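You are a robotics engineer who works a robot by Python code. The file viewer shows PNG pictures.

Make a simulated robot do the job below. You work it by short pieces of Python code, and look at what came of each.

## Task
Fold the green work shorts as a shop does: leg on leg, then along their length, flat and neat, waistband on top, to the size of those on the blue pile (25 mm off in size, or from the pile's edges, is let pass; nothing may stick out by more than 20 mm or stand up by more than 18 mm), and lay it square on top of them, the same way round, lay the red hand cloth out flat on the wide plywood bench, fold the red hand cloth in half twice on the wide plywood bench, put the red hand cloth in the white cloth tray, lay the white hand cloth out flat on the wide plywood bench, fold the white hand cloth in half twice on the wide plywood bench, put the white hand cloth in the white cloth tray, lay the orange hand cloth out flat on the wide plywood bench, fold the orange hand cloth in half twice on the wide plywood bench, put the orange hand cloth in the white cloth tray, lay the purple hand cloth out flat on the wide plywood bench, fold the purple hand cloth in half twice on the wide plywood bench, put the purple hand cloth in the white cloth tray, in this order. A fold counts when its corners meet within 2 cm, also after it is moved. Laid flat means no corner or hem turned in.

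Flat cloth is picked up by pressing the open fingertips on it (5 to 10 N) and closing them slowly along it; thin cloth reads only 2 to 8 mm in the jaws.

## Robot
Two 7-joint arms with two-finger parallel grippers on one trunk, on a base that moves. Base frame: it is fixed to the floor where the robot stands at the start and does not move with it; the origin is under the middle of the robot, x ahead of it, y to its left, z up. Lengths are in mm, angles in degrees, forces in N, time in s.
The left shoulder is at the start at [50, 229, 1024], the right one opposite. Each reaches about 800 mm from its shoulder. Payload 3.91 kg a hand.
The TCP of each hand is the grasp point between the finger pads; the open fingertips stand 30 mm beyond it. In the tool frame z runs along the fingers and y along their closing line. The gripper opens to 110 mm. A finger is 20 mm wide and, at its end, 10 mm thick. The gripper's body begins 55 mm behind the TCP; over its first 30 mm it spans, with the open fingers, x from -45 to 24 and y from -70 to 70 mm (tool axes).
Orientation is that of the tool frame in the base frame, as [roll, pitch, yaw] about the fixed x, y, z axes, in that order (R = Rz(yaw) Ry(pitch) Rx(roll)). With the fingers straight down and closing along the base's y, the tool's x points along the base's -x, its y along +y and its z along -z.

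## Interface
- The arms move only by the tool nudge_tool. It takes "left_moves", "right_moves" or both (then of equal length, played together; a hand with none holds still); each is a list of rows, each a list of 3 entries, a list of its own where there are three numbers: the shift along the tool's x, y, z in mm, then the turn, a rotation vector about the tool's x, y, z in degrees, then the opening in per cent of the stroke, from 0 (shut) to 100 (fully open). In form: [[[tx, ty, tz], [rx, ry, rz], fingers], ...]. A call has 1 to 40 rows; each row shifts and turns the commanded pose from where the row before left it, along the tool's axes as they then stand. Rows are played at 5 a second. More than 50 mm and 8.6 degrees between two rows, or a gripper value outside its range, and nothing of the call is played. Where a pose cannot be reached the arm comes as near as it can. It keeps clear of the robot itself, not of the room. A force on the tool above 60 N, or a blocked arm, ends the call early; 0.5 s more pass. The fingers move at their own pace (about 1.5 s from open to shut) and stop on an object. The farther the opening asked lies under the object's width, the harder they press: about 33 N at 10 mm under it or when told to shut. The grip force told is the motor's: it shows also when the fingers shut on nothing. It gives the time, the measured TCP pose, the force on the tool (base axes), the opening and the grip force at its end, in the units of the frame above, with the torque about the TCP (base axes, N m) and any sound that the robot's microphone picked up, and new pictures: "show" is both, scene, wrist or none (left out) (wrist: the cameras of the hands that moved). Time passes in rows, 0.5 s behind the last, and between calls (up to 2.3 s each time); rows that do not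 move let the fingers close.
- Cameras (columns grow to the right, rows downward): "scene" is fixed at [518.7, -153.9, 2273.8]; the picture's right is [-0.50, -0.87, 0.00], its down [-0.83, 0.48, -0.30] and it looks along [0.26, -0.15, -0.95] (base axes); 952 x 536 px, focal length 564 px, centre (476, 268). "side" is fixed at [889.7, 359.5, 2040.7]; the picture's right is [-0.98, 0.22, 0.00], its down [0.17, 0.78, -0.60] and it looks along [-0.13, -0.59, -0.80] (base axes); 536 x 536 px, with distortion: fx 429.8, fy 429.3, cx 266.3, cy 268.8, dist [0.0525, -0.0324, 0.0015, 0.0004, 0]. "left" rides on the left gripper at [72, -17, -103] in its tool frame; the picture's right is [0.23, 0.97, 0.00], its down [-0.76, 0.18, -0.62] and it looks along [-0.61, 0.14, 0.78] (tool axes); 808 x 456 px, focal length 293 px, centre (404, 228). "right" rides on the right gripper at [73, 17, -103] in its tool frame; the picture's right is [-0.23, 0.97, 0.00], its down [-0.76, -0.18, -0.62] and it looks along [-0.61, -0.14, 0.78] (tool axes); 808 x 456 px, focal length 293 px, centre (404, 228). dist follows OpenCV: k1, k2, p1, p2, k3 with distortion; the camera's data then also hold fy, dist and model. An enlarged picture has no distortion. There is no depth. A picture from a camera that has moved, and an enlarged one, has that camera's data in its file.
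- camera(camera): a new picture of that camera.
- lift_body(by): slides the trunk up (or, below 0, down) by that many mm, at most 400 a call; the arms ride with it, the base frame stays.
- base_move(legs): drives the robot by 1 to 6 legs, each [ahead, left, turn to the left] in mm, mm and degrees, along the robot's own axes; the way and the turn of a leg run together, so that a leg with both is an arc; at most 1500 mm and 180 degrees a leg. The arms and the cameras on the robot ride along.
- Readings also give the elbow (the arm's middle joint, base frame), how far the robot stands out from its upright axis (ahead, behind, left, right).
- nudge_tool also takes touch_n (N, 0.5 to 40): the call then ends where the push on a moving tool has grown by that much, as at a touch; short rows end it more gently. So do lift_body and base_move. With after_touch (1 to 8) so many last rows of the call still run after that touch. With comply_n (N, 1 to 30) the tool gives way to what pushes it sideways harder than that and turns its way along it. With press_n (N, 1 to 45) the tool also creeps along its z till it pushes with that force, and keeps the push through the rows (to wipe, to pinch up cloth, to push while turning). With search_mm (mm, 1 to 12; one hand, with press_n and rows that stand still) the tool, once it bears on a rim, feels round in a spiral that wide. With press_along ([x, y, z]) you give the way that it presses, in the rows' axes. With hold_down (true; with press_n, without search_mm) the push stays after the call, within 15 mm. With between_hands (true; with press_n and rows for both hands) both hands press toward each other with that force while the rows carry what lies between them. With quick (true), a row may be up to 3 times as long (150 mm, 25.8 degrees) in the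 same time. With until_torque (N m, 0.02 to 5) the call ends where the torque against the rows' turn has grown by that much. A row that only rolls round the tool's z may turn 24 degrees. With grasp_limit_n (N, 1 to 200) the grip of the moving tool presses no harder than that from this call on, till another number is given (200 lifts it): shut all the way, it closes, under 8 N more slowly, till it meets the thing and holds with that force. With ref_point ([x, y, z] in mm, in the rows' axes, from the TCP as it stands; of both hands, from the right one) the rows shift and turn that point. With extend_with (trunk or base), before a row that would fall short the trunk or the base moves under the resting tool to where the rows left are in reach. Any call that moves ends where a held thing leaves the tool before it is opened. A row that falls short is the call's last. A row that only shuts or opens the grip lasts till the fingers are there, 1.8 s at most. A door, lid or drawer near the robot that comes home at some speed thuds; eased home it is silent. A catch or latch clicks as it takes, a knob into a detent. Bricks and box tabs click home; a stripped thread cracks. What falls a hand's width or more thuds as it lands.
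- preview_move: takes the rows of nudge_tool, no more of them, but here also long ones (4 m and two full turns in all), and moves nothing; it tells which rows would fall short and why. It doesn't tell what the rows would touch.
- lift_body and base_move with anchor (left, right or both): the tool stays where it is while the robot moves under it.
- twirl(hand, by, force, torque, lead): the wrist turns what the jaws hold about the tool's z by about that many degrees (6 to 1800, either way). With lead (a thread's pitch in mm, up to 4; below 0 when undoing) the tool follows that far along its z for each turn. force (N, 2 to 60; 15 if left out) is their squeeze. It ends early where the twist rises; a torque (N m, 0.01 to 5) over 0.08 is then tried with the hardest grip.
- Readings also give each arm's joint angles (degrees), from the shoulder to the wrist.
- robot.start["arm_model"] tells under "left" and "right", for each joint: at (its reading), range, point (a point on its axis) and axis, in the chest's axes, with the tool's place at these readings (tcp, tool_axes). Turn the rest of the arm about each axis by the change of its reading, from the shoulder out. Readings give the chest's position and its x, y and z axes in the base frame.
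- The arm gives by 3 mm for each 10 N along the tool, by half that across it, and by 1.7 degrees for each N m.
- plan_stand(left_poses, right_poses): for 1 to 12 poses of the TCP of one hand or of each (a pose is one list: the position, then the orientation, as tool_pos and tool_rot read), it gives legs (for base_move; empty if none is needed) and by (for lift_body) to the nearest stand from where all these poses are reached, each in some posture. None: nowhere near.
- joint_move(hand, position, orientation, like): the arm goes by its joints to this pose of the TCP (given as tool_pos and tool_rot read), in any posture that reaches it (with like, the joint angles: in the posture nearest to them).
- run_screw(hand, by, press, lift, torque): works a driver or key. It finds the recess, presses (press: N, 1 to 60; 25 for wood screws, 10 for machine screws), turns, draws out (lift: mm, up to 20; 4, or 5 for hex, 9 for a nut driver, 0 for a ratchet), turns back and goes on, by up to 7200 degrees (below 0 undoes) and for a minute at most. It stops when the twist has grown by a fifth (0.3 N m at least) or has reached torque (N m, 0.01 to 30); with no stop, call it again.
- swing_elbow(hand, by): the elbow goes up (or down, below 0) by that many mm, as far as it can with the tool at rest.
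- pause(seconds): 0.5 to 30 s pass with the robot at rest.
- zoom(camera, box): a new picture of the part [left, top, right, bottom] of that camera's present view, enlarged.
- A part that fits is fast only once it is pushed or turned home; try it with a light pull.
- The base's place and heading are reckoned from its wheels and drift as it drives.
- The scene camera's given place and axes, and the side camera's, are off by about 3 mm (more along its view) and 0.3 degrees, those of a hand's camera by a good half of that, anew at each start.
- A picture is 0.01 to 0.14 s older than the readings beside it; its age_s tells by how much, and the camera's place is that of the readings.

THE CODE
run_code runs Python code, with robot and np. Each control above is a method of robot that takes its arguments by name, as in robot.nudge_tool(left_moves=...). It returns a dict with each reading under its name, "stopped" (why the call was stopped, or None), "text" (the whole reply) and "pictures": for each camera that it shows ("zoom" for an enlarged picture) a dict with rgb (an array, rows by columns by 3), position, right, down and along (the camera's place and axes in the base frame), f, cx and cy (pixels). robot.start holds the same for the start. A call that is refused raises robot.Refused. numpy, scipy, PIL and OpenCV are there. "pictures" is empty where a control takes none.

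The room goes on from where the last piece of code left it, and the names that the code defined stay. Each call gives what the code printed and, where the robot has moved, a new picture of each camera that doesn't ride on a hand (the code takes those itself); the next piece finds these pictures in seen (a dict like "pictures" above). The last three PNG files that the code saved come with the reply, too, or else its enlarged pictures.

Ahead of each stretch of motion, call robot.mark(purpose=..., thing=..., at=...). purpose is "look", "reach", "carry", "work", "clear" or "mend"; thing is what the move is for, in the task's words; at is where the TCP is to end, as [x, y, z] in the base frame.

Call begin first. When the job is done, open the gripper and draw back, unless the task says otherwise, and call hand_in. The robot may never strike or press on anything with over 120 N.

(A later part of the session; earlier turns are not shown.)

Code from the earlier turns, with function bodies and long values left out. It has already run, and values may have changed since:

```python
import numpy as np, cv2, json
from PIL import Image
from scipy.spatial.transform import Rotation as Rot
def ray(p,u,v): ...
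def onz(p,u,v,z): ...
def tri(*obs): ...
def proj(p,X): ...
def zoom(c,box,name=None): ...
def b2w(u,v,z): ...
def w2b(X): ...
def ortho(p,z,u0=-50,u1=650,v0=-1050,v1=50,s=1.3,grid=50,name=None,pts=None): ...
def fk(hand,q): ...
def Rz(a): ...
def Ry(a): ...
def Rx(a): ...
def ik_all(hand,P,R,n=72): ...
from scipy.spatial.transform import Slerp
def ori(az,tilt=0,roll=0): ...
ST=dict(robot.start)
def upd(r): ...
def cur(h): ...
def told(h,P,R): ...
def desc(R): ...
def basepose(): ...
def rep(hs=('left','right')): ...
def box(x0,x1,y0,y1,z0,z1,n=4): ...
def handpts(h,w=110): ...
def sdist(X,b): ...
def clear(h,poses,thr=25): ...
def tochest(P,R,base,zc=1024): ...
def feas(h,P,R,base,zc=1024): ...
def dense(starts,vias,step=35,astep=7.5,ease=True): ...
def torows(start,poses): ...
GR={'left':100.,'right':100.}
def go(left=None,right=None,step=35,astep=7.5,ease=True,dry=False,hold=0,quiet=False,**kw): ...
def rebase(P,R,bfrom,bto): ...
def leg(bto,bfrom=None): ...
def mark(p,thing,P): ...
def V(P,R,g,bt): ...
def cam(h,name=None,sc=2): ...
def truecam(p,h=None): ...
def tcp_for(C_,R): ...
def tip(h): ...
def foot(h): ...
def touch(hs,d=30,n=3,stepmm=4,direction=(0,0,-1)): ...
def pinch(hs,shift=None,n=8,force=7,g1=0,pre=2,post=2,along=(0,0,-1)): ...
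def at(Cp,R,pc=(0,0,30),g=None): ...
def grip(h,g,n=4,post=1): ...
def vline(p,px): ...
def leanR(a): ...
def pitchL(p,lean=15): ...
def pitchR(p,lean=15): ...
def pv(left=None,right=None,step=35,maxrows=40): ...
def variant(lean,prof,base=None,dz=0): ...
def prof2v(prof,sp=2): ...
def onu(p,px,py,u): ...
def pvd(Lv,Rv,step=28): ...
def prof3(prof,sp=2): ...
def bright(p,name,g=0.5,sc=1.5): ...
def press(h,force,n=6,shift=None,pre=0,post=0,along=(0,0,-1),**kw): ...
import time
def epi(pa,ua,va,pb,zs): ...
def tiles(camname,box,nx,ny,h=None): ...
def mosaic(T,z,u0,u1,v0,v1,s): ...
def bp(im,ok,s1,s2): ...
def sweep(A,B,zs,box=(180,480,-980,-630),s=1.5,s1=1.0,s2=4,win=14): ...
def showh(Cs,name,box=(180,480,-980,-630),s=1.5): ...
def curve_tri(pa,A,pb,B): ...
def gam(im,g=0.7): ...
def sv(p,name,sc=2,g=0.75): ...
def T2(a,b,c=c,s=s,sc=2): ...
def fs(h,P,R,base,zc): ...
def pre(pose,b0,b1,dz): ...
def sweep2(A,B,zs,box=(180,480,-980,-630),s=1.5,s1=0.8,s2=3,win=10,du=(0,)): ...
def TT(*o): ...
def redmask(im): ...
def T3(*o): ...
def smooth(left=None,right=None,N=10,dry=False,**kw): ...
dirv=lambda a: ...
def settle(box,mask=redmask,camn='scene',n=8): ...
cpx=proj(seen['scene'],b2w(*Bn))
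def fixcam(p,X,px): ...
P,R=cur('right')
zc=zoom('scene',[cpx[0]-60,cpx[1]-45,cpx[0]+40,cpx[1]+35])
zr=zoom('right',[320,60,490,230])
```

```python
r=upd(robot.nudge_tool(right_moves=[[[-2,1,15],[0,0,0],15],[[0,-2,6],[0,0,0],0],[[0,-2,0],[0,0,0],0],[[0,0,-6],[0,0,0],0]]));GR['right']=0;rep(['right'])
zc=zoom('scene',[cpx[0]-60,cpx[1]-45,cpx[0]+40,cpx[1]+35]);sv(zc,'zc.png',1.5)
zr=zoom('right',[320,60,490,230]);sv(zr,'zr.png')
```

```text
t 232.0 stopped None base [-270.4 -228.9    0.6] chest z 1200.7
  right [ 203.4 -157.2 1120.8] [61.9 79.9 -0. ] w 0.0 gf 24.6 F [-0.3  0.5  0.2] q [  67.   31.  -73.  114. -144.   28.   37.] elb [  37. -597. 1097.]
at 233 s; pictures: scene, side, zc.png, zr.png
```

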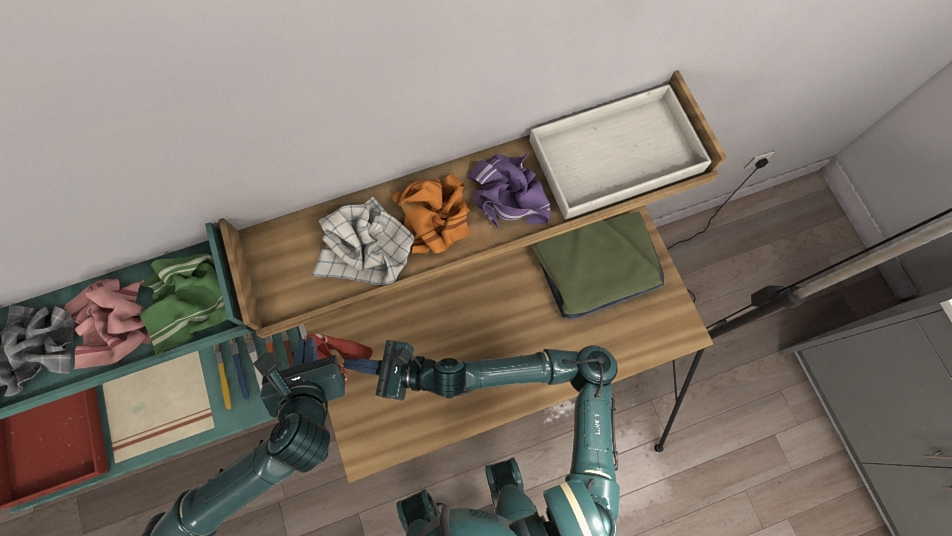

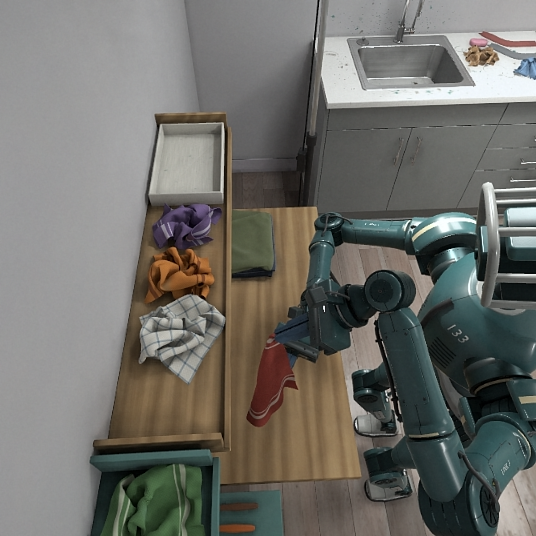

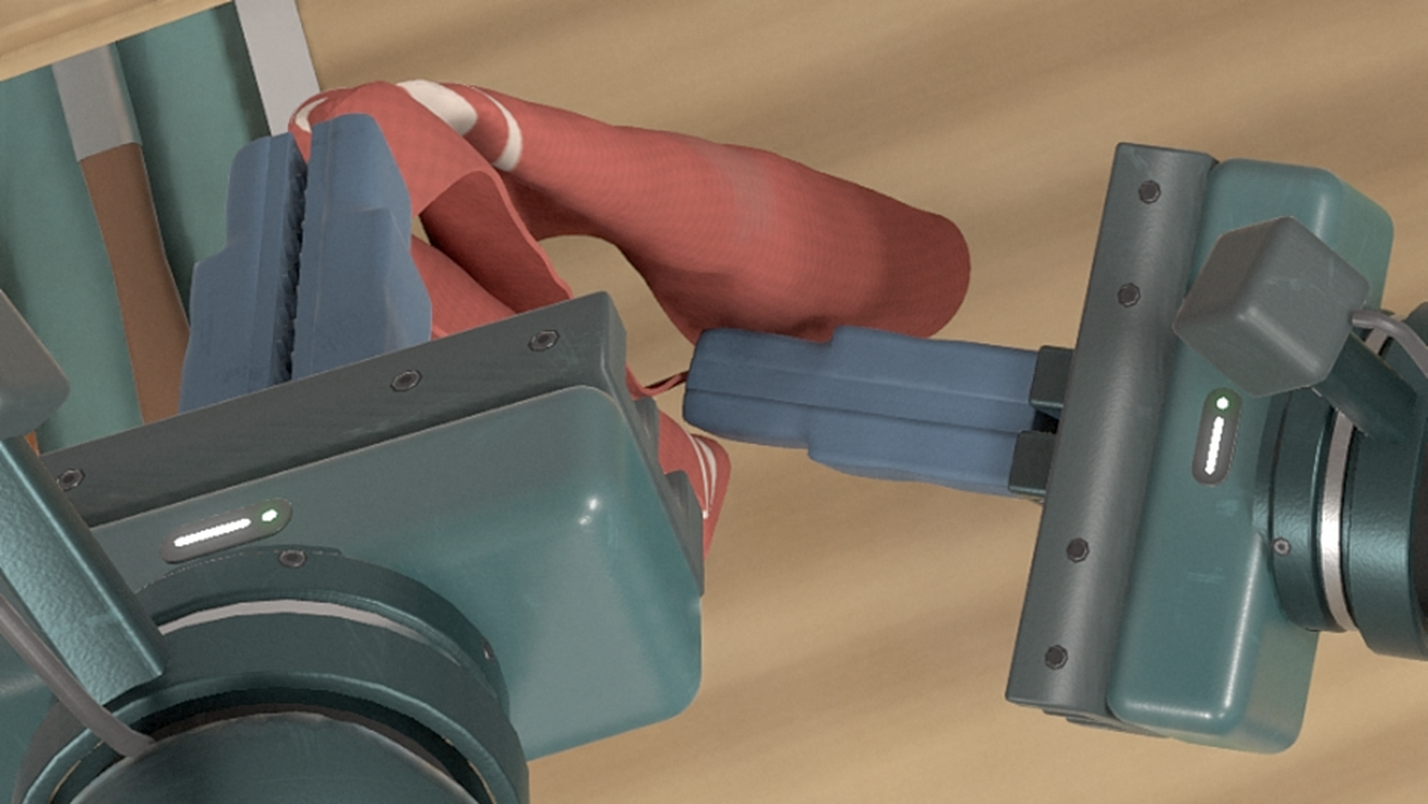

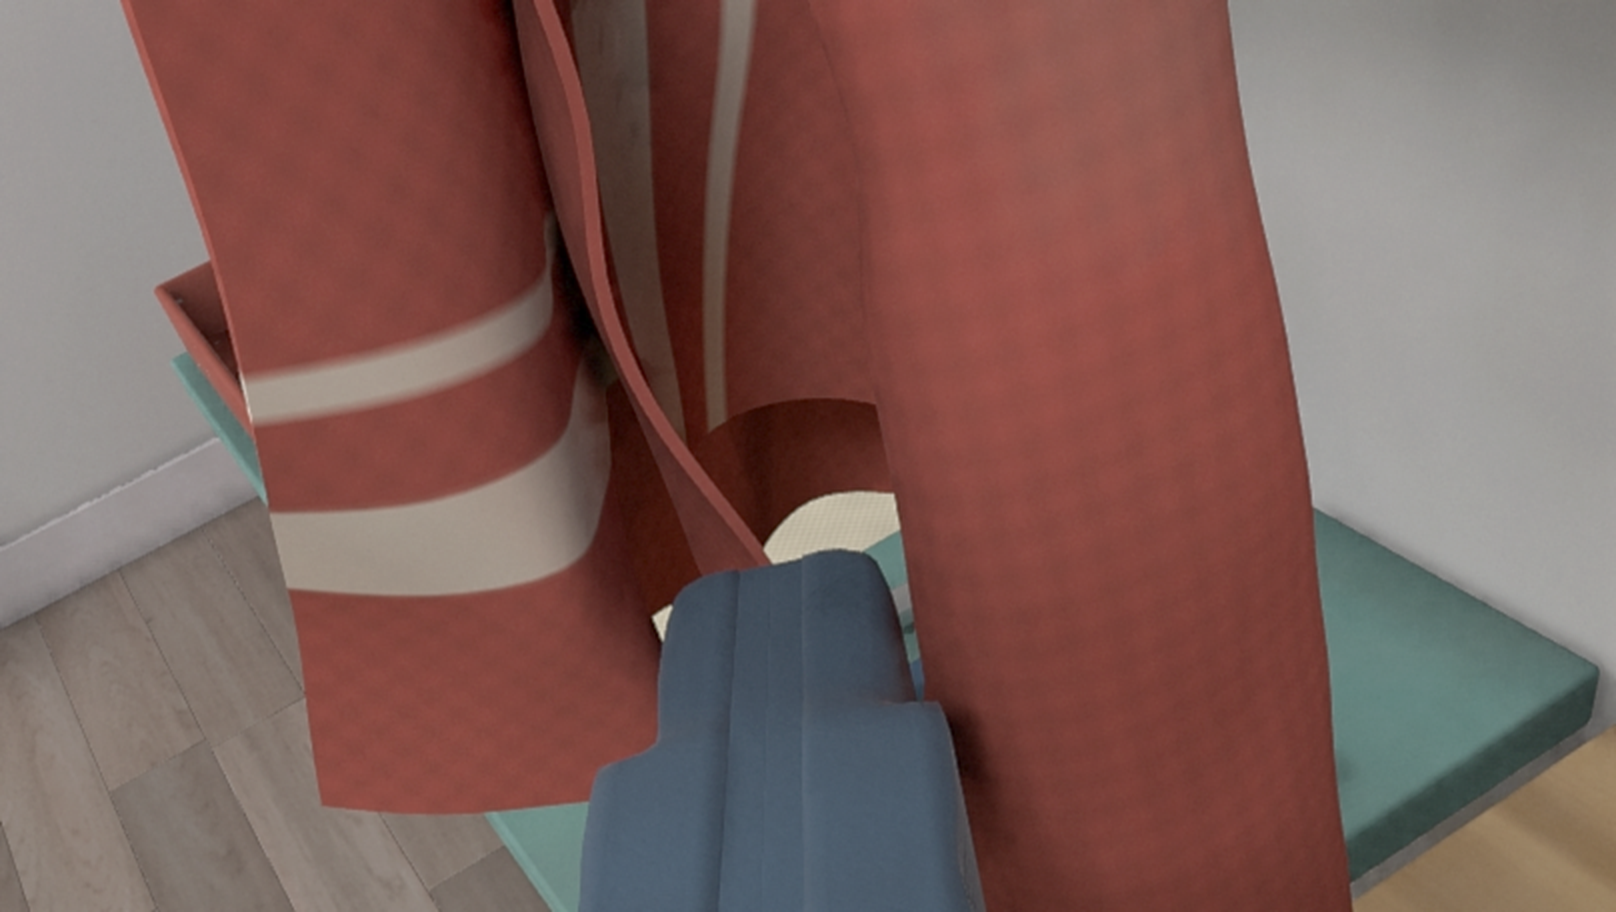

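```python
r=upd(robot.nudge_tool(right_moves=[[[0.5,0,-4],[0,0,0],0],[[1,0,-8],[0,0,0],0],[[1,0,-8],[0,0,0],0],[[1,0,-7],[0,0,0],0],[[0.5,0,-3],[0,0,0],0]]));rep(['right'])
zc=zoom('scene',[cpx[0]-60,cpx[1]-45,cpx[0]+40,cpx[1]+35]);sv(zc,'zc.png',1.5)
zr=zoom('right',[320,60,490,230]);sv(zr,'zr.png')
```

```text
t 234.1 stopped None base [-270.3 -228.9    0.6] chest z 1200.7
  right [ 189.9 -183.4 1130.8] [61.9 79.9  0. ] w 0.0 gf 25.5 F [-0.3  0.8  0.8] q [  67.   36.  -72.  119. -141.   28.   37.] elb [  25. -622. 1104.]
at 236 s; pictures: scene, side, zc.png, zr.png
```

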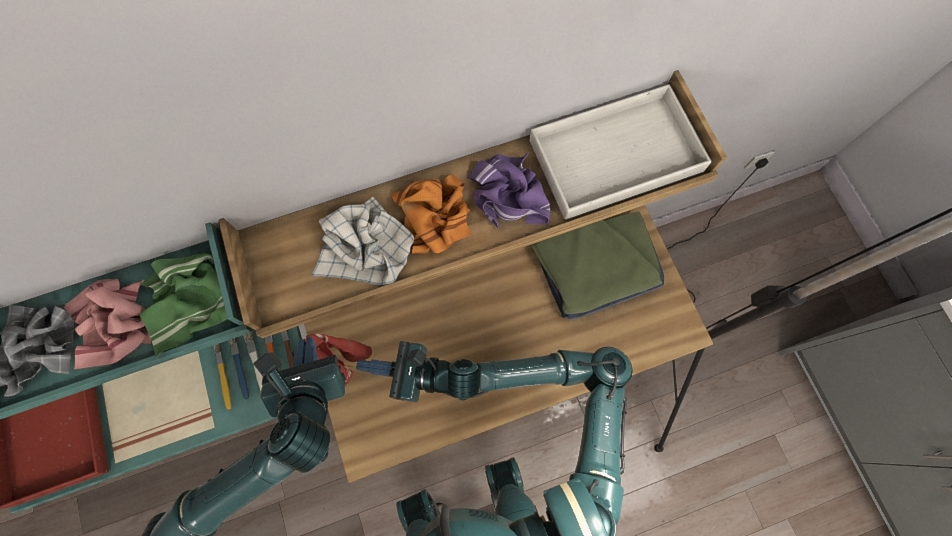

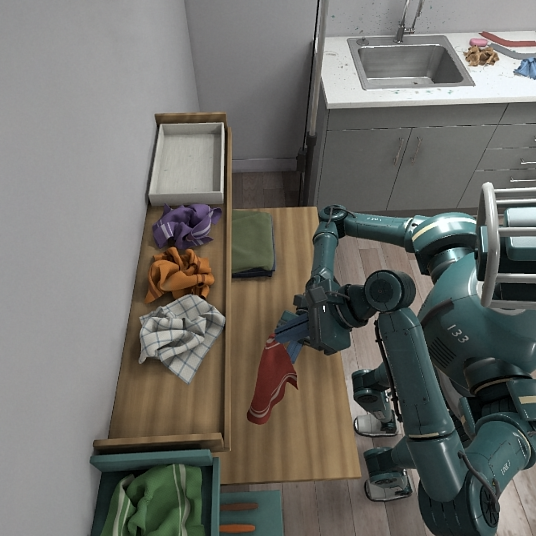

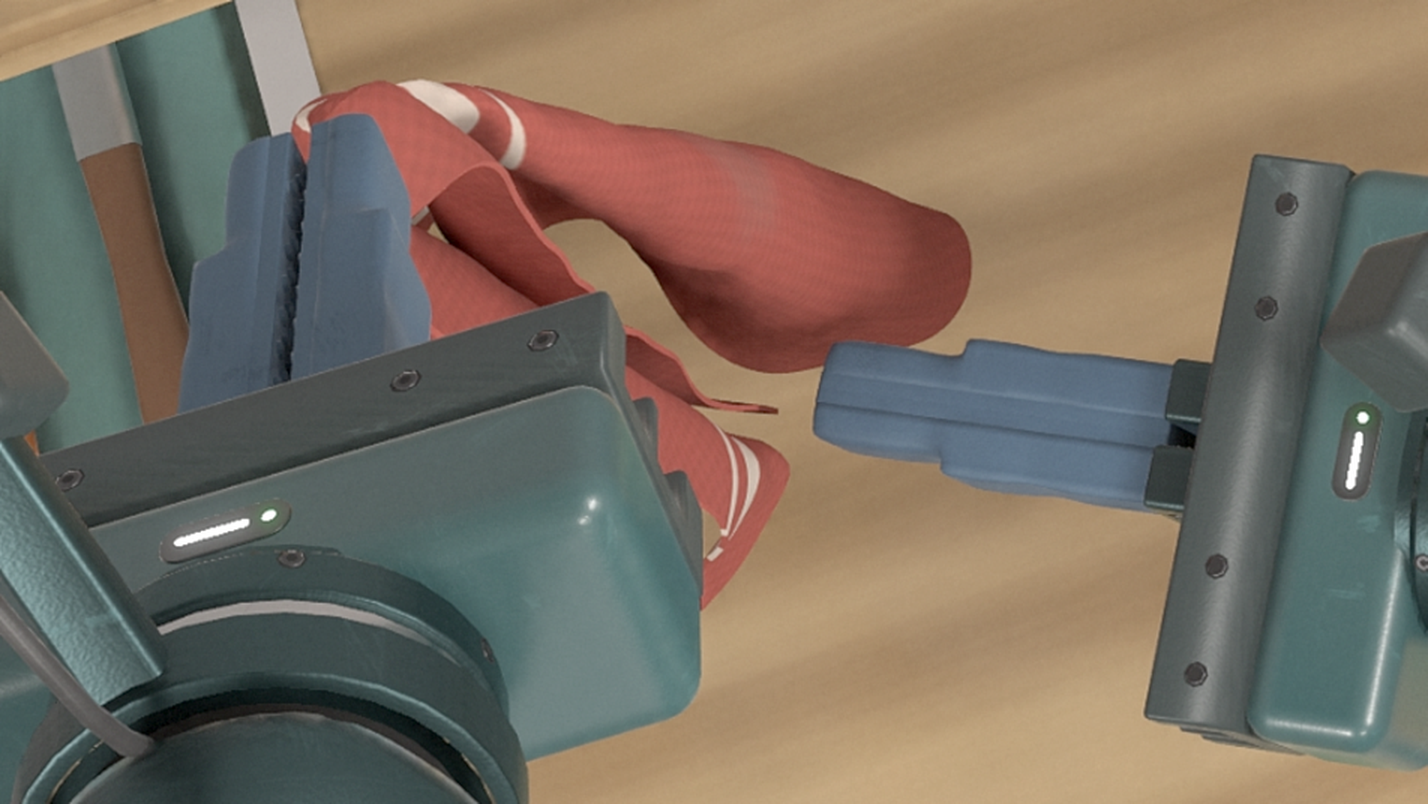

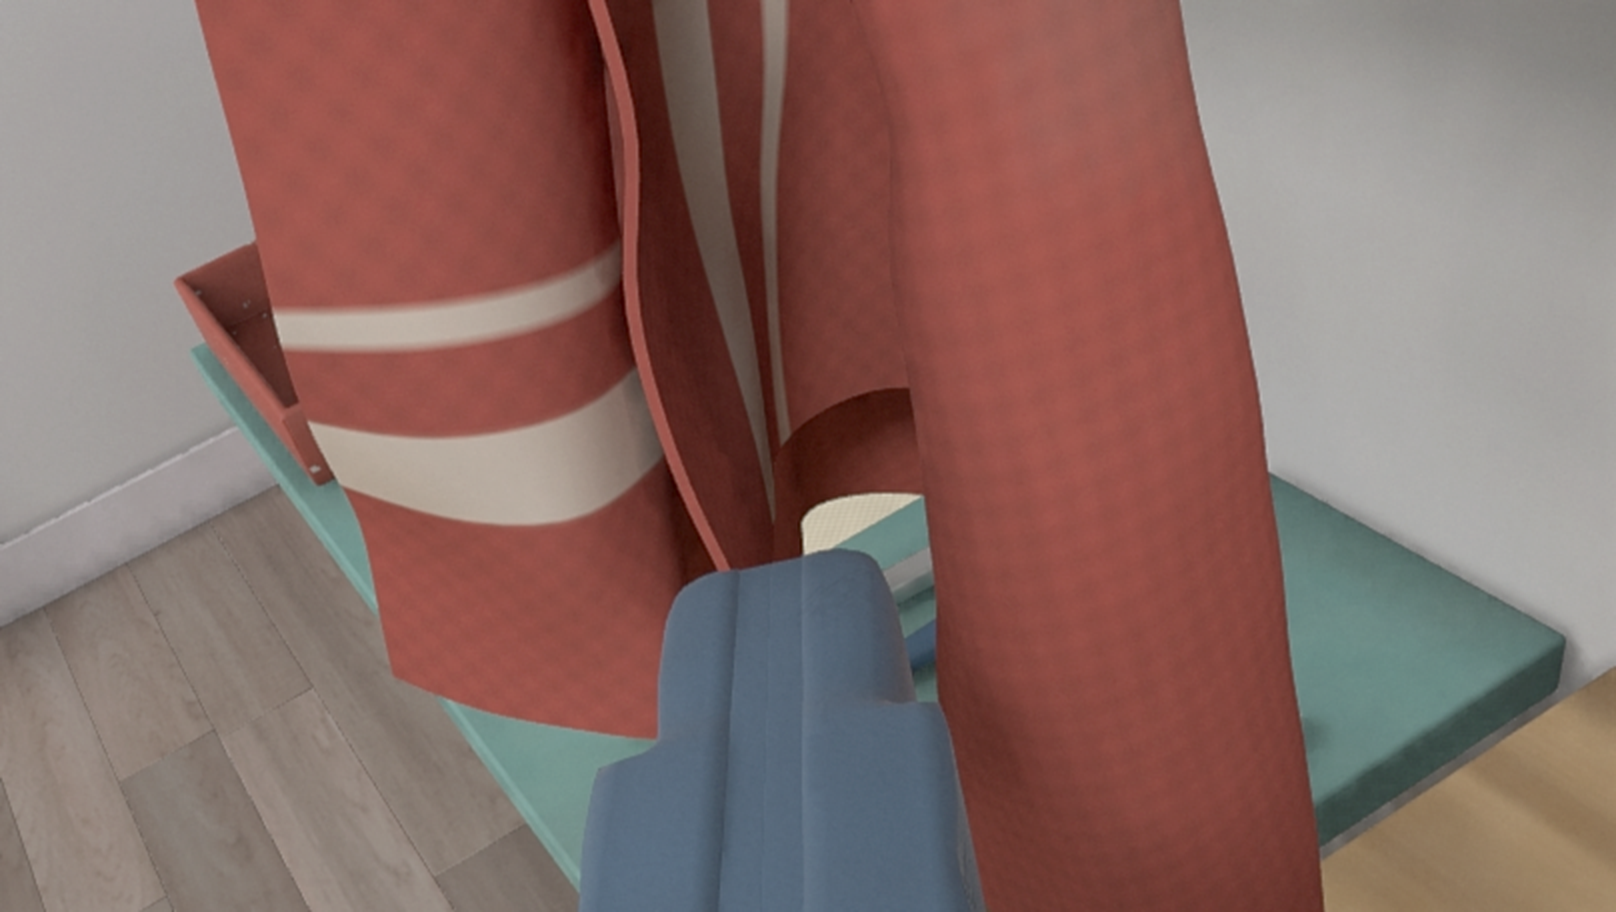

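```python
r=upd(robot.nudge_tool(right_moves=[[[-3,0,-3],[0,0,0],22],[[-3,0,-3],[0,0,0],22]]));GR['right']=22
zc=settle([cpx[0]-60,cpx[1]-45,cpx[0]+40,cpx[1]+35],n=8);sv(zc,'zc.png',1.5)
zr=zoom('right',[320,60,490,230]);sv(zr,'zr.png')
zs_=zoom('side',[255,335,335,415]);sv(zs_,'zs.png')
```

```text
[171.  437.4] [170.  433.2] [170.  433.2]
at 237 s; pictures: scene, side, zc.png, zr.png, zs.png
```

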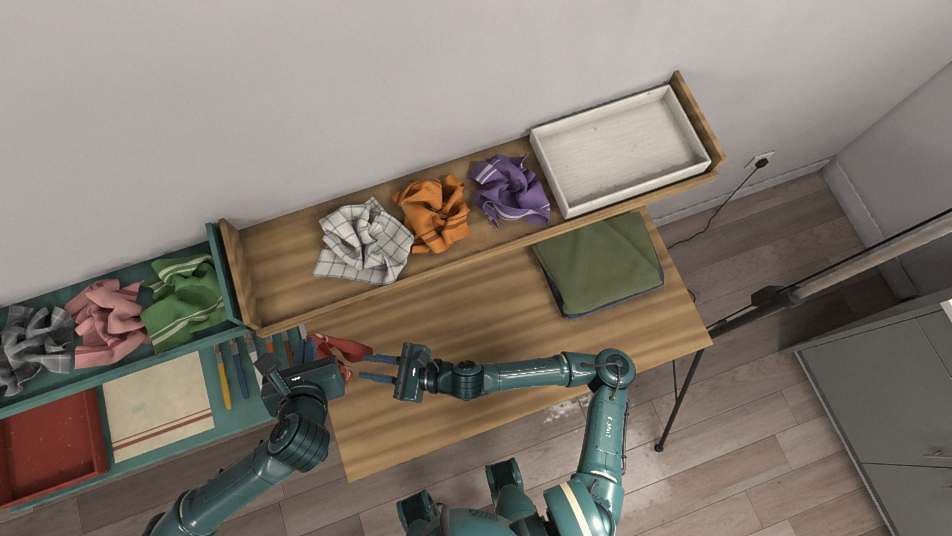

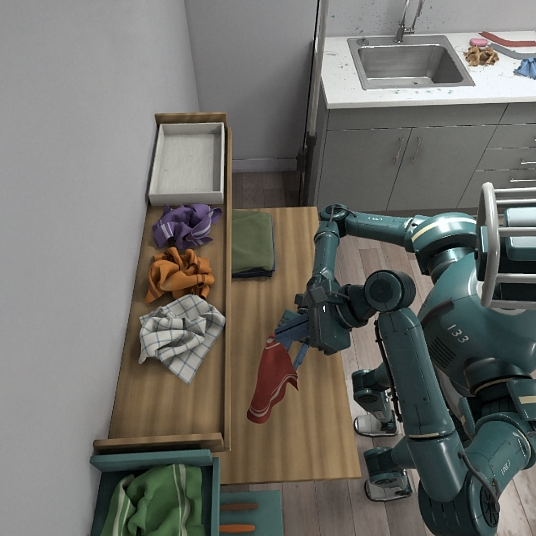

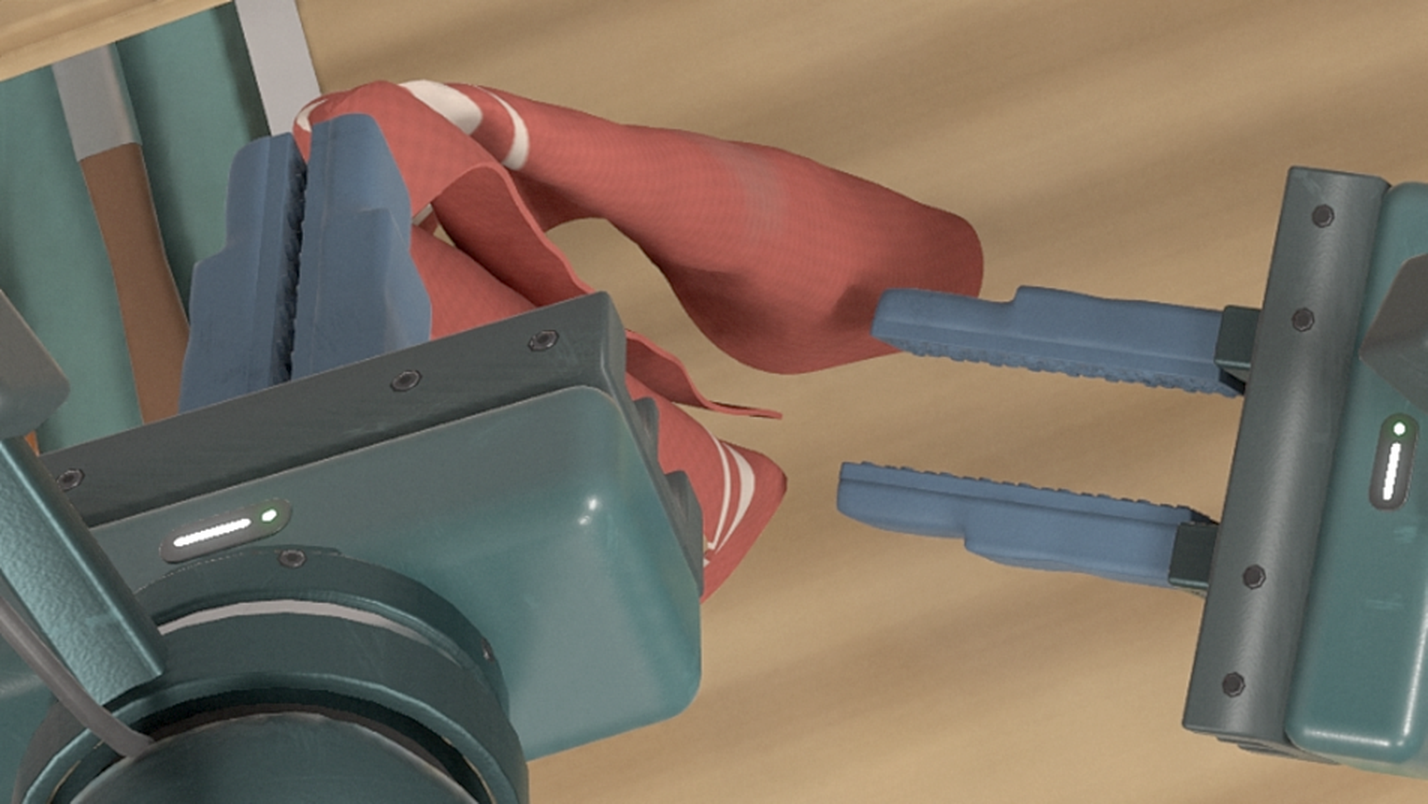

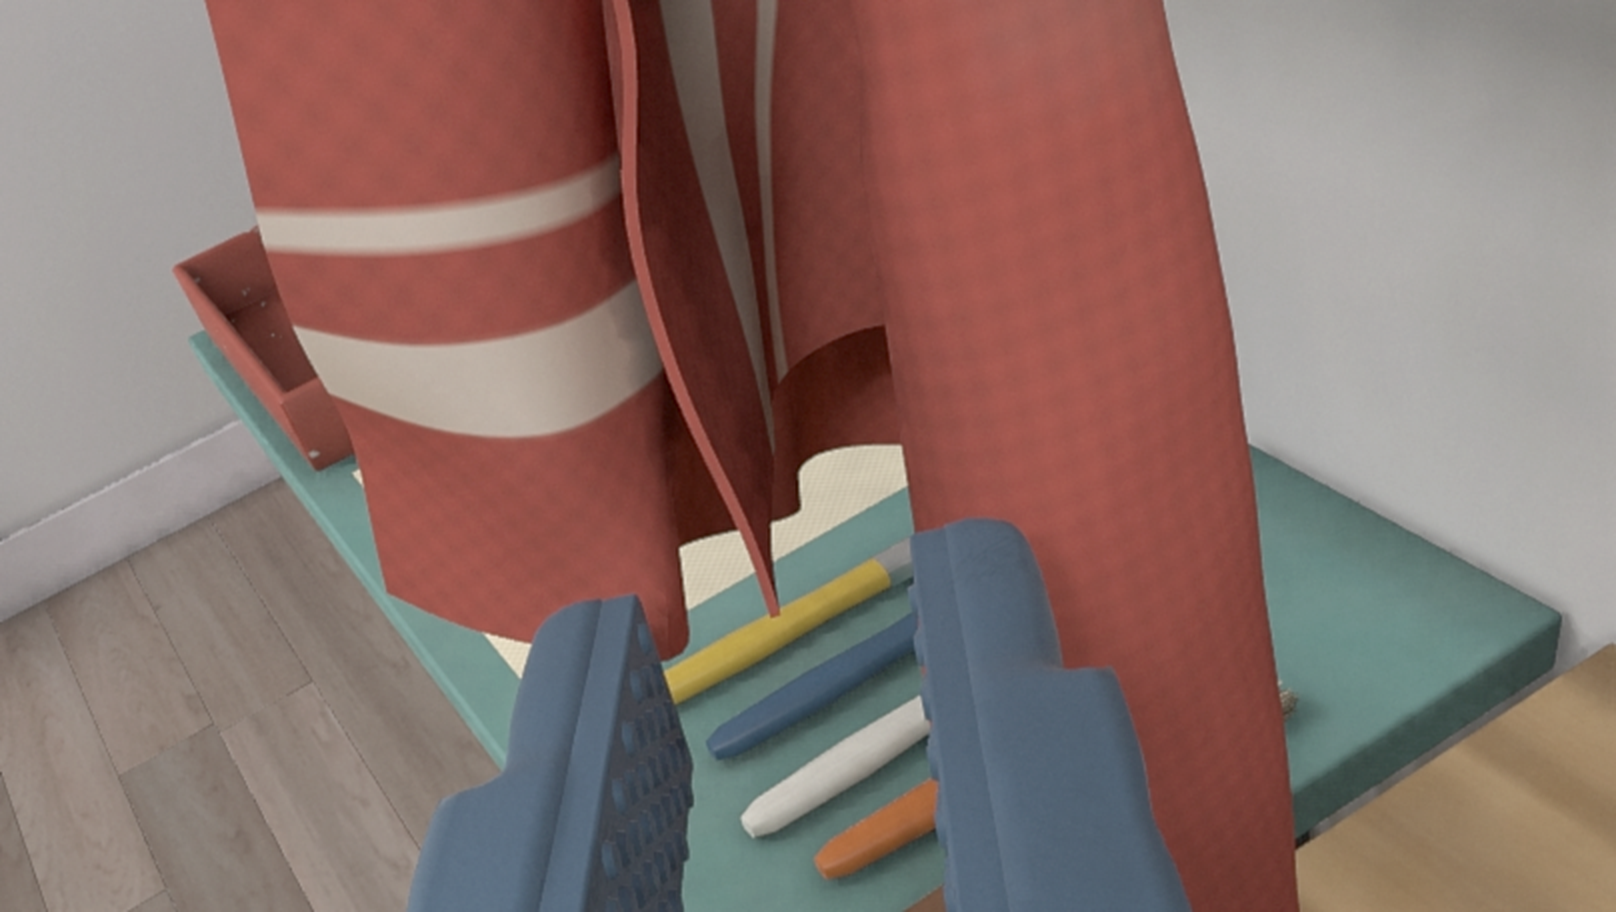

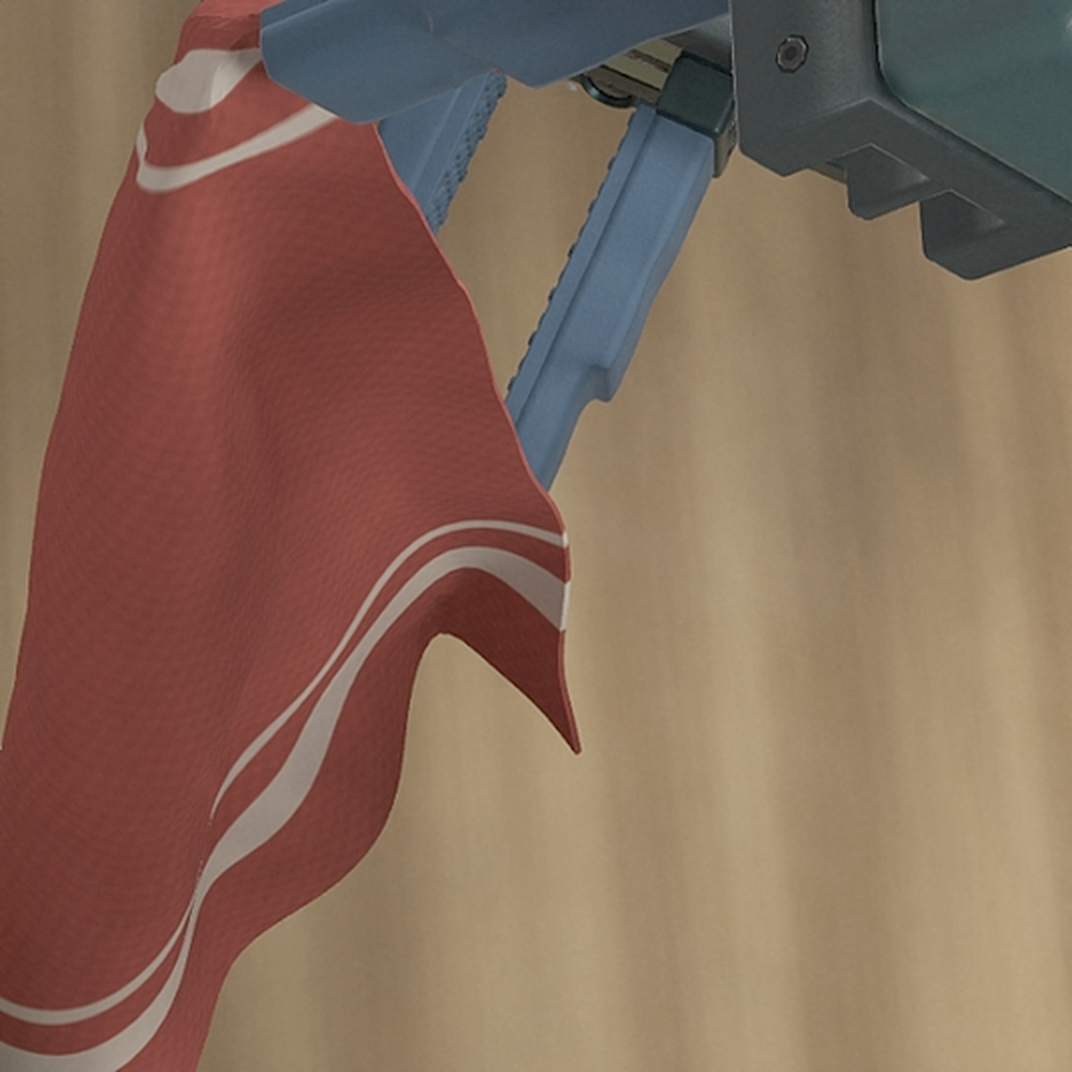

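```python
P,R=cur('right');w=ST['right_gripper_width'];zrt=truecam(zr,'right')
tips=[P+R@[10,s*w/2,30] for s in(1,-1)];print([proj(zc,b2w(*t))*1.5 for t in tips],[proj(zrt,b2w(*t))*2 for t in tips])
zc2=fixcam(zc,tips,[(873/1.5,332/1.5),(840/1.5,472/1.5)])
def intool(X): return (R.T@(X-P)).round(1)
B=T3((zrt,777,615,2),(zc2,782,415,1.5));Cc=T3((zrt,672,657,2),(zc2,787,485,1.5));print('B',intool(B[0]),B[1],'crease',intool(Cc[0]),Cc[1])
def onplane(p,x,y,k,val):
    o,d=ray(p,x,y);o=w2b(o);d=w2b(ray(p,x,y)[0]+d*100)-o;o=R.T@(o-P);d=R.T@d;return (o+d*(val-o[k])/d[k]).round(1)
for px in[(745,540),(690,430),(640,300)]: print('hem',px,[onplane(zrt,px[0]/2,px[1]/2,2,z) for z in(42,47)])
for px in[(912,520),(900,420)]: print('fold',px,[onplane(zrt,px[0]/2,px[1]/2,2,z) for z in(35,50,65)])
print('side edge',[onplane(zrt,770/2,420/2,1,y) for y in(-2,0,2)])
```

```text
[array([879.7, 348.5]), array([856. , 467.8])] [array([909. , 527.8]), array([657.4, 582.1])]
shift px [-7.6 -4.1]
B [-6.9 -3.8 52. ] [1.2, 1.2] crease [ -7.7 -16.7  48.5] [0.3, 0.3]
hem (745, 540) [array([ 6.8, -4.7, 42. ]), array([ 4.5, -5.4, 47. ])]
hem (690, 430) [array([19., -7., 42.]), array([17.1, -7.8, 47. ])]
hem (640, 300) [array([31.8, -8.1, 42. ]), array([30.4, -9. , 47. ])]
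fold (912, 520) [array([ 8.4, 12.3, 35. ]), array([ 1.3, 11.8, 50. ]), array([-5.7, 11.3, 65. ])]
fold (900, 420) [array([18.2, 13. , 35. ]), array([12.2, 12.6, 50. ]), array([ 6.2, 12.2, 65. ])]
side edge [array([ 8.9, -2. , 66.7]), array([15.7,  0. , 48.5]), array([22.6,  2. , 30.4])]
at 237 s; pictures: none, as the robot has not moved
```

```python
mark('reach','red hand cloth',P+R@[-3,-3,42])
r=upd(robot.nudge_tool(right_moves=[[[-1.5,-1.5,3],[0,0,0],11.3],[[-1.5,-1.2,8],[0,0,0],11.3],[[0,0,9],[0,0,0],11.3],[[0,0,7],[0,0,0],11.3],[[0,-0.5,4],[0,0,0],11.3]]));GR['right']=11.3;rep(['right'])
zr=zoom('right',[320,60,490,230]);sv(zr,'zr.png')
zc=zoom('scene',[cpx[0]-60,cpx[1]-45,cpx[0]+40,cpx[1]+35]);sv(zc,'zc.png',1.5)
```

```text
t 238.3 stopped None base [-270.4 -228.8    0.6] chest z 1200.5
  right [ 197.2 -160.8 1117. ] [61.9 79.9  0. ] w 12.0 gf 0.0 F [0.  0.5 0.7] q [  66.   32.  -73.  115. -145.   28.   38.] elb [  34. -602. 1094.]
at 239 s; pictures: scene, side, zr.png, zc.png
```

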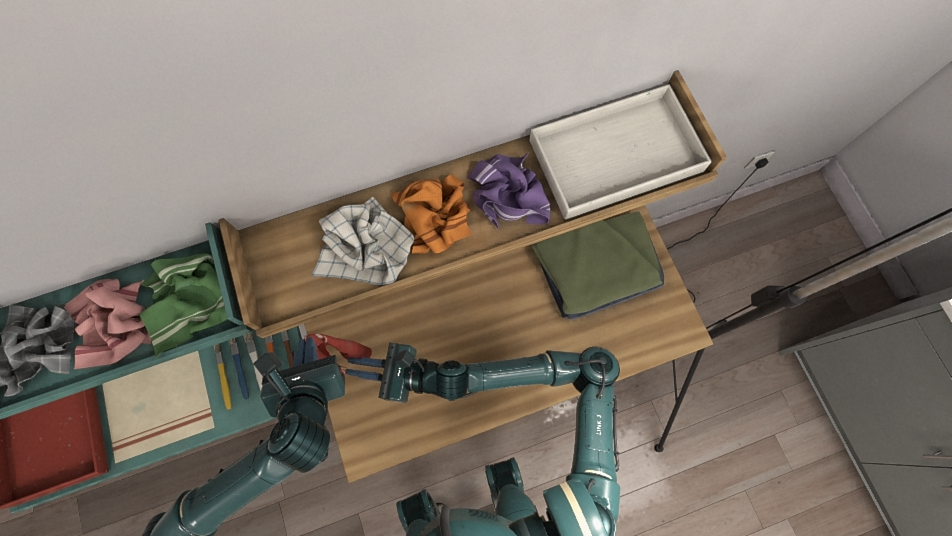

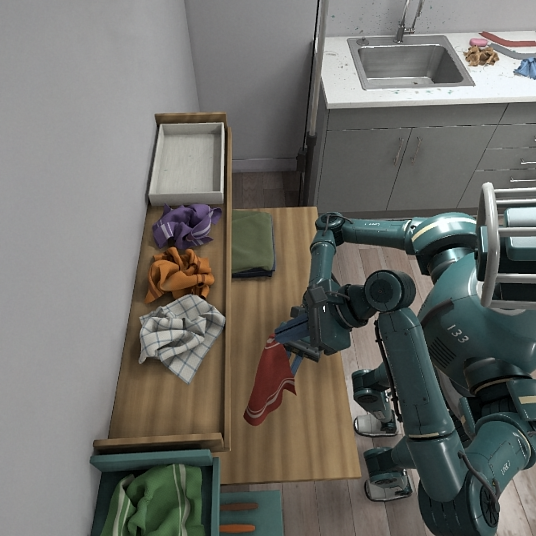

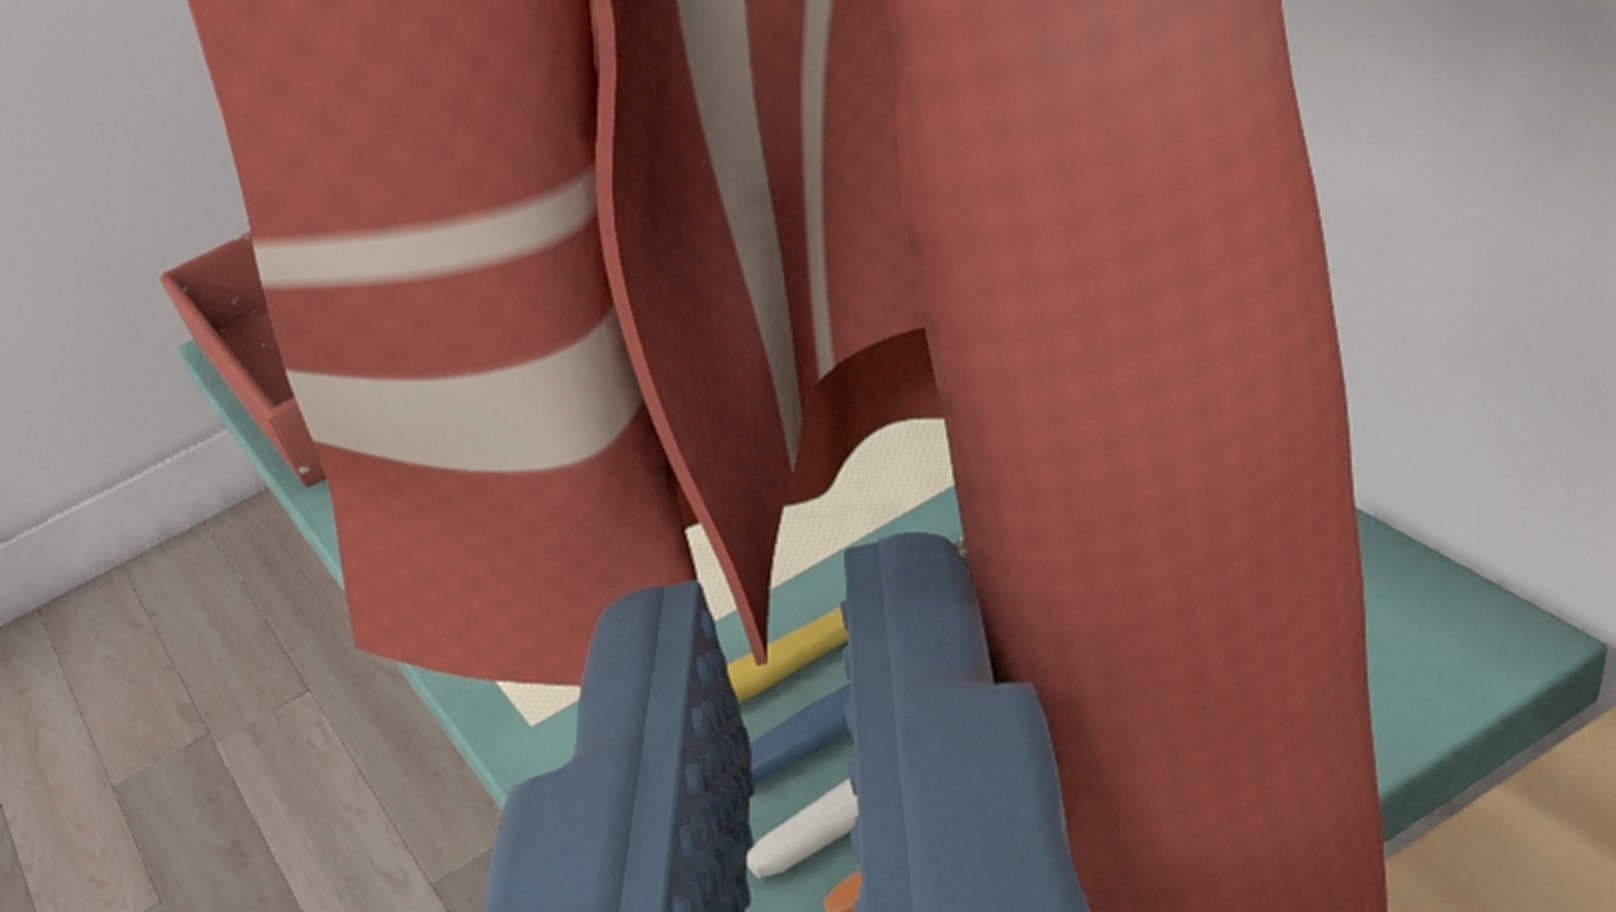

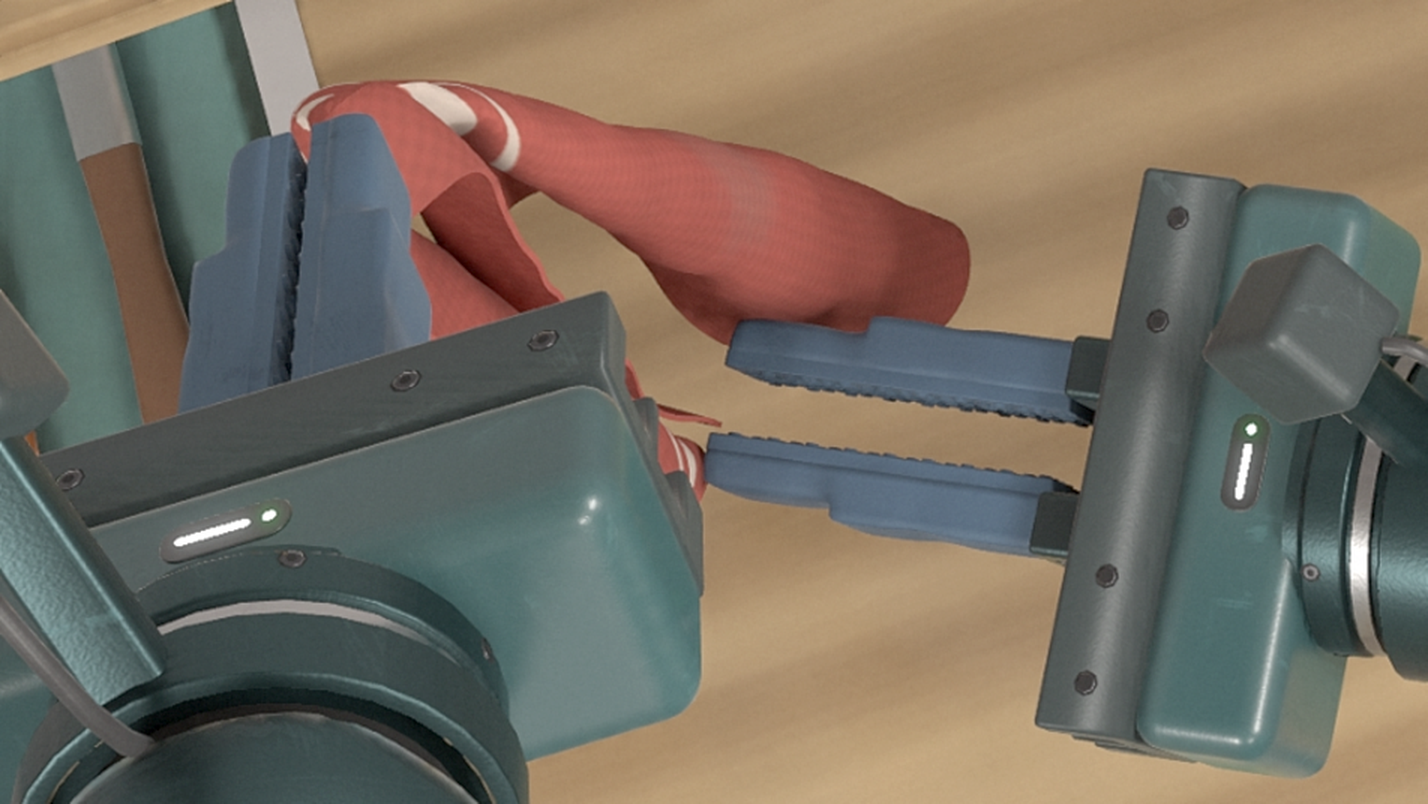

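```python
import scipy.sparse as sp
from scipy.optimize import minimize
n=21;Lc=260.;hm=Lc/(n-1)
I,J=np.meshgrid(np.arange(n),np.arange(n),indexing='ij');X0=np.stack([I.ravel()*hm,J.ravel()*hm,0*I.ravel()],1).astype(float)
idx=lambda i,j:i*n+j
tris=[]
for i in range(n-1):
    for j in range(n-1):
        a,b,c_,d=idx(i,j),idx(i+1,j),idx(i+1,j+1),idx(i,j+1)
        tris+=[(a,b,c_),(a,c_,d)] if (i+j)%2==0 else [(a,b,d),(b,c_,d)]
ed={}
for t in tris:
    for k in range(3): ed.setdefault(tuple(sorted((t[k],t[(k+1)%3]))),[]).append(t[(k+2)%3])
E=np.array(list(ed));L0=np.linalg.norm(X0[E[:,0]]-X0[E[:,1]],axis=1)
kE=np.where(L0>hm*1.1,0.15,1.0)
rows=[];cols=[];vals=[];m=0
cot=lambda a,b:a@b/np.linalg.norm(np.cross(a,b))
for (a,b),o in ed.items():
    if len(o)==2:
        x0,x1,x2,x3=X0[[a,b,o[0],o[1]]];e0=x1-x0
        c01,c02,c03,c04=cot(e0,x2-x0),cot(e0,x3-x0),cot(-e0,x2-x1),cot(-e0,x3-x1)
        K=np.array([c03+c04,c01+c02,-c01-c03,-c02-c04])*np.sqrt(1/(hm*hm))
        rows+=[m]*4;cols+=[a,b,o[0],o[1]];vals+=list(K);m+=1
Kb=sp.csr_matrix((vals,(rows,cols)),shape=(m,n*n));Q=(Kb.T@Kb).tocsr()
Dm=sp.csr_matrix((np.r_[np.ones(len(E)),-np.ones(len(E))],(np.r_[np.arange(len(E)),np.arange(len(E))],np.r_[E[:,0],E[:,1]])),shape=(len(E),n*n))
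def hang(Rt,Xi=None,lb=22.,iters=1500):
    # grip frame: ridge d, flange y, normal nn
    d=Rt@[0.743,0,0.669];y=Rt[:,1];nn=np.cross(y,d)
    s=(X0[:,0]+X0[:,1])/np.sqrt(2);t=(X0[:,0]-X0[:,1])/np.sqrt(2)
    tt=np.sign(t)*np.maximum(np.abs(t)-12,0)+np.sign(t)*np.minimum(np.abs(t),1);hh=np.maximum(12-np.abs(t),0)
    Xr=np.outer(s-23,d)+np.outer(tt,y)+np.outer(hh,nn)
    pin=(s<38)&(np.abs(t)<20)&(s>8)
    X=Xr.copy() if Xi is None else Xi.copy();X[pin]=Xr[pin];free=~pin
    w=hm*hm;kb=lb**3;ks=w*400*3
    def f(x):
        X[free]=x.reshape(-1,3);D=Dm@X;l=np.linalg.norm(D,axis=1)+1e-9;QX=Q@X
        e=0.5*ks/hm*(kE*(l-L0)**2).sum()+0.5*kb*(X*QX).sum()+w*X[:,2].sum()
        g=Dm.T@(D*(ks/hm*kE*(l-L0)/l)[:,None])+kb*QX;g[:,2]+=w
        return e/1e4,g[free].ravel()/1e4
    r=minimize(f,X[free].ravel(),jac=True,method='L-BFGS-B',options=dict(maxiter=iters,maxfun=iters*2));X[free]=r.x.reshape(-1,3);return X
def section(X,z0):
    segs=[]
    for t in tris:
        p=X[list(t)];q=[]
        for k in range(3):
            a,b=p[k],p[(k+1)%3]
            if (a[2]-z0)*(b[2]-z0)<0: q.append(a+(b-a)*(z0-a[2])/(b[2]-a[2]))
        if len(q)==2: segs.append(q)
    return segs
def draw(X,txt):
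    im=np.full((320,320,3),255,np.uint8);px=lambda p:(int(160-p[1]*1.6),int(160-p[0]*1.6))
    zB=X[idx(n-1,0),2];zC=X[idx(0,n-1),2]
    for a,b in section(X,max(zB,zC)+8): cv2.line(im,px(a),px(b),(200,0,0),2)
    cv2.putText(im,'B%d'%zB,px(X[idx(n-1,0)]),0,0.5,(0,0,255),1);cv2.putText(im,'C%d'%zC,px(X[idx(0,n-1)]),0,0.5,(0,120,0),1);cv2.circle(im,(160,160),3,(0,0,0),-1);cv2.putText(im,txt,(3,14),0,0.45,(0,0,0),1);return im
t0=time.time();ims=[]
Xn=hang(ori(0,48));ims.append(draw(Xn,'now'))
for nm,Rt in [('tilt10',ori(0,10)),('tilt-15',ori(0,-15)),('tilt-48',ori(0,-48)),('roll45 t48',Rx(-45)@ori(0,48)),('roll45 t0',Rx(-45)@ori(0,0)),('roll80 t20',Rx(-80)@ori(0,20)),('roll-45 t20',Rx(45)@ori(0,20))]:
    sl=Slerp([0,1],Rot.from_matrix([ori(0,48),Rt]));X=Xn
    for a in(0.33,0.66,1): X=hang(sl(a).as_matrix(),X,iters=600 if a<1 else 1500)
    ims.append(draw(X,nm))
print(time.time()-t0)
Image.fromarray(np.vstack([np.hstack(ims[:4]),np.hstack(ims[4:])])).save('sim.png')
```

```text
3.3437259197235107
at 239 s; pictures: sim.png
```

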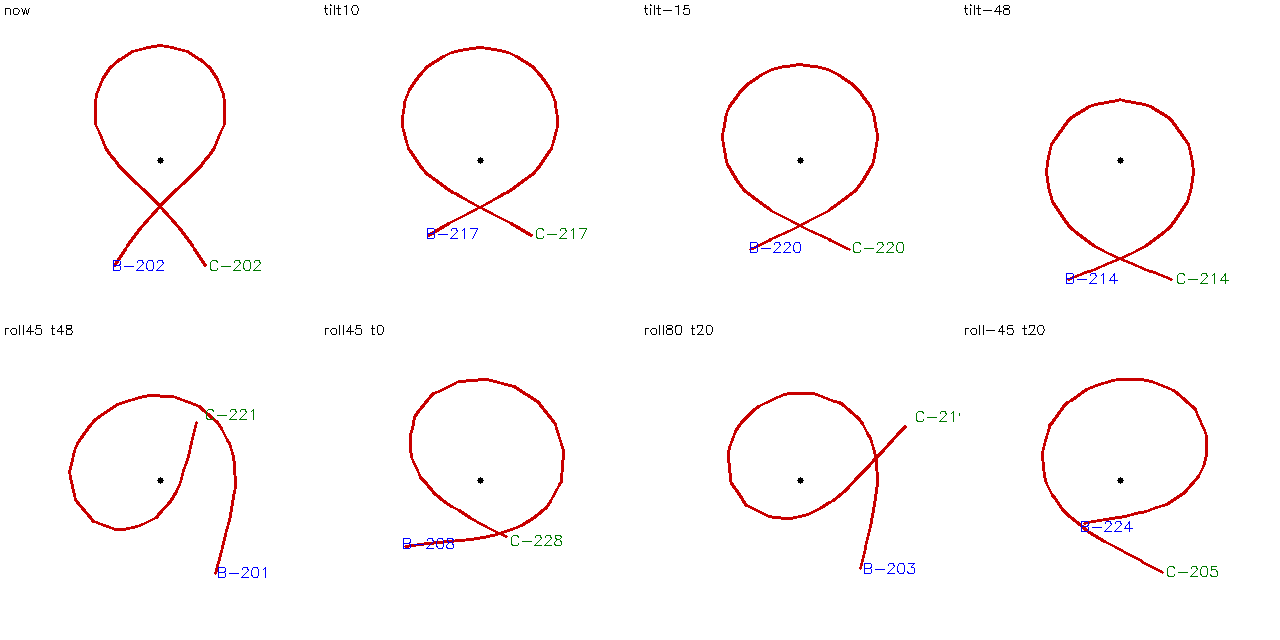

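```python
kE=np.where(L0>hm*1.1,0.004,0.05)
ims=[]
for lb in(14,18):
    Xn=hang(ori(0,48),lb=lb,iters=4000);row=[draw(Xn,'now lb%d'%lb)]
    for nm,Rt in [('tilt-15',ori(0,-15)),('roll30 t48',Rx(-30)@ori(0,48)),('roll60 t48',Rx(-60)@ori(0,48)),('roll50 t20',Rx(-50)@ori(0,20))]:
        sl=Slerp([0,1],Rot.from_matrix([ori(0,48),Rt]));X=Xn
        for a in(0.33,0.66,1): X=hang(sl(a).as_matrix(),X,lb=lb,iters=1000 if a<1 else 3000)
        row.append(draw(X,nm))
    ims.append(np.hstack(row))
Image.fromarray(np.vstack(ims)).save('sim2.png')
```

```text
at 239 s; pictures: sim2.png
```

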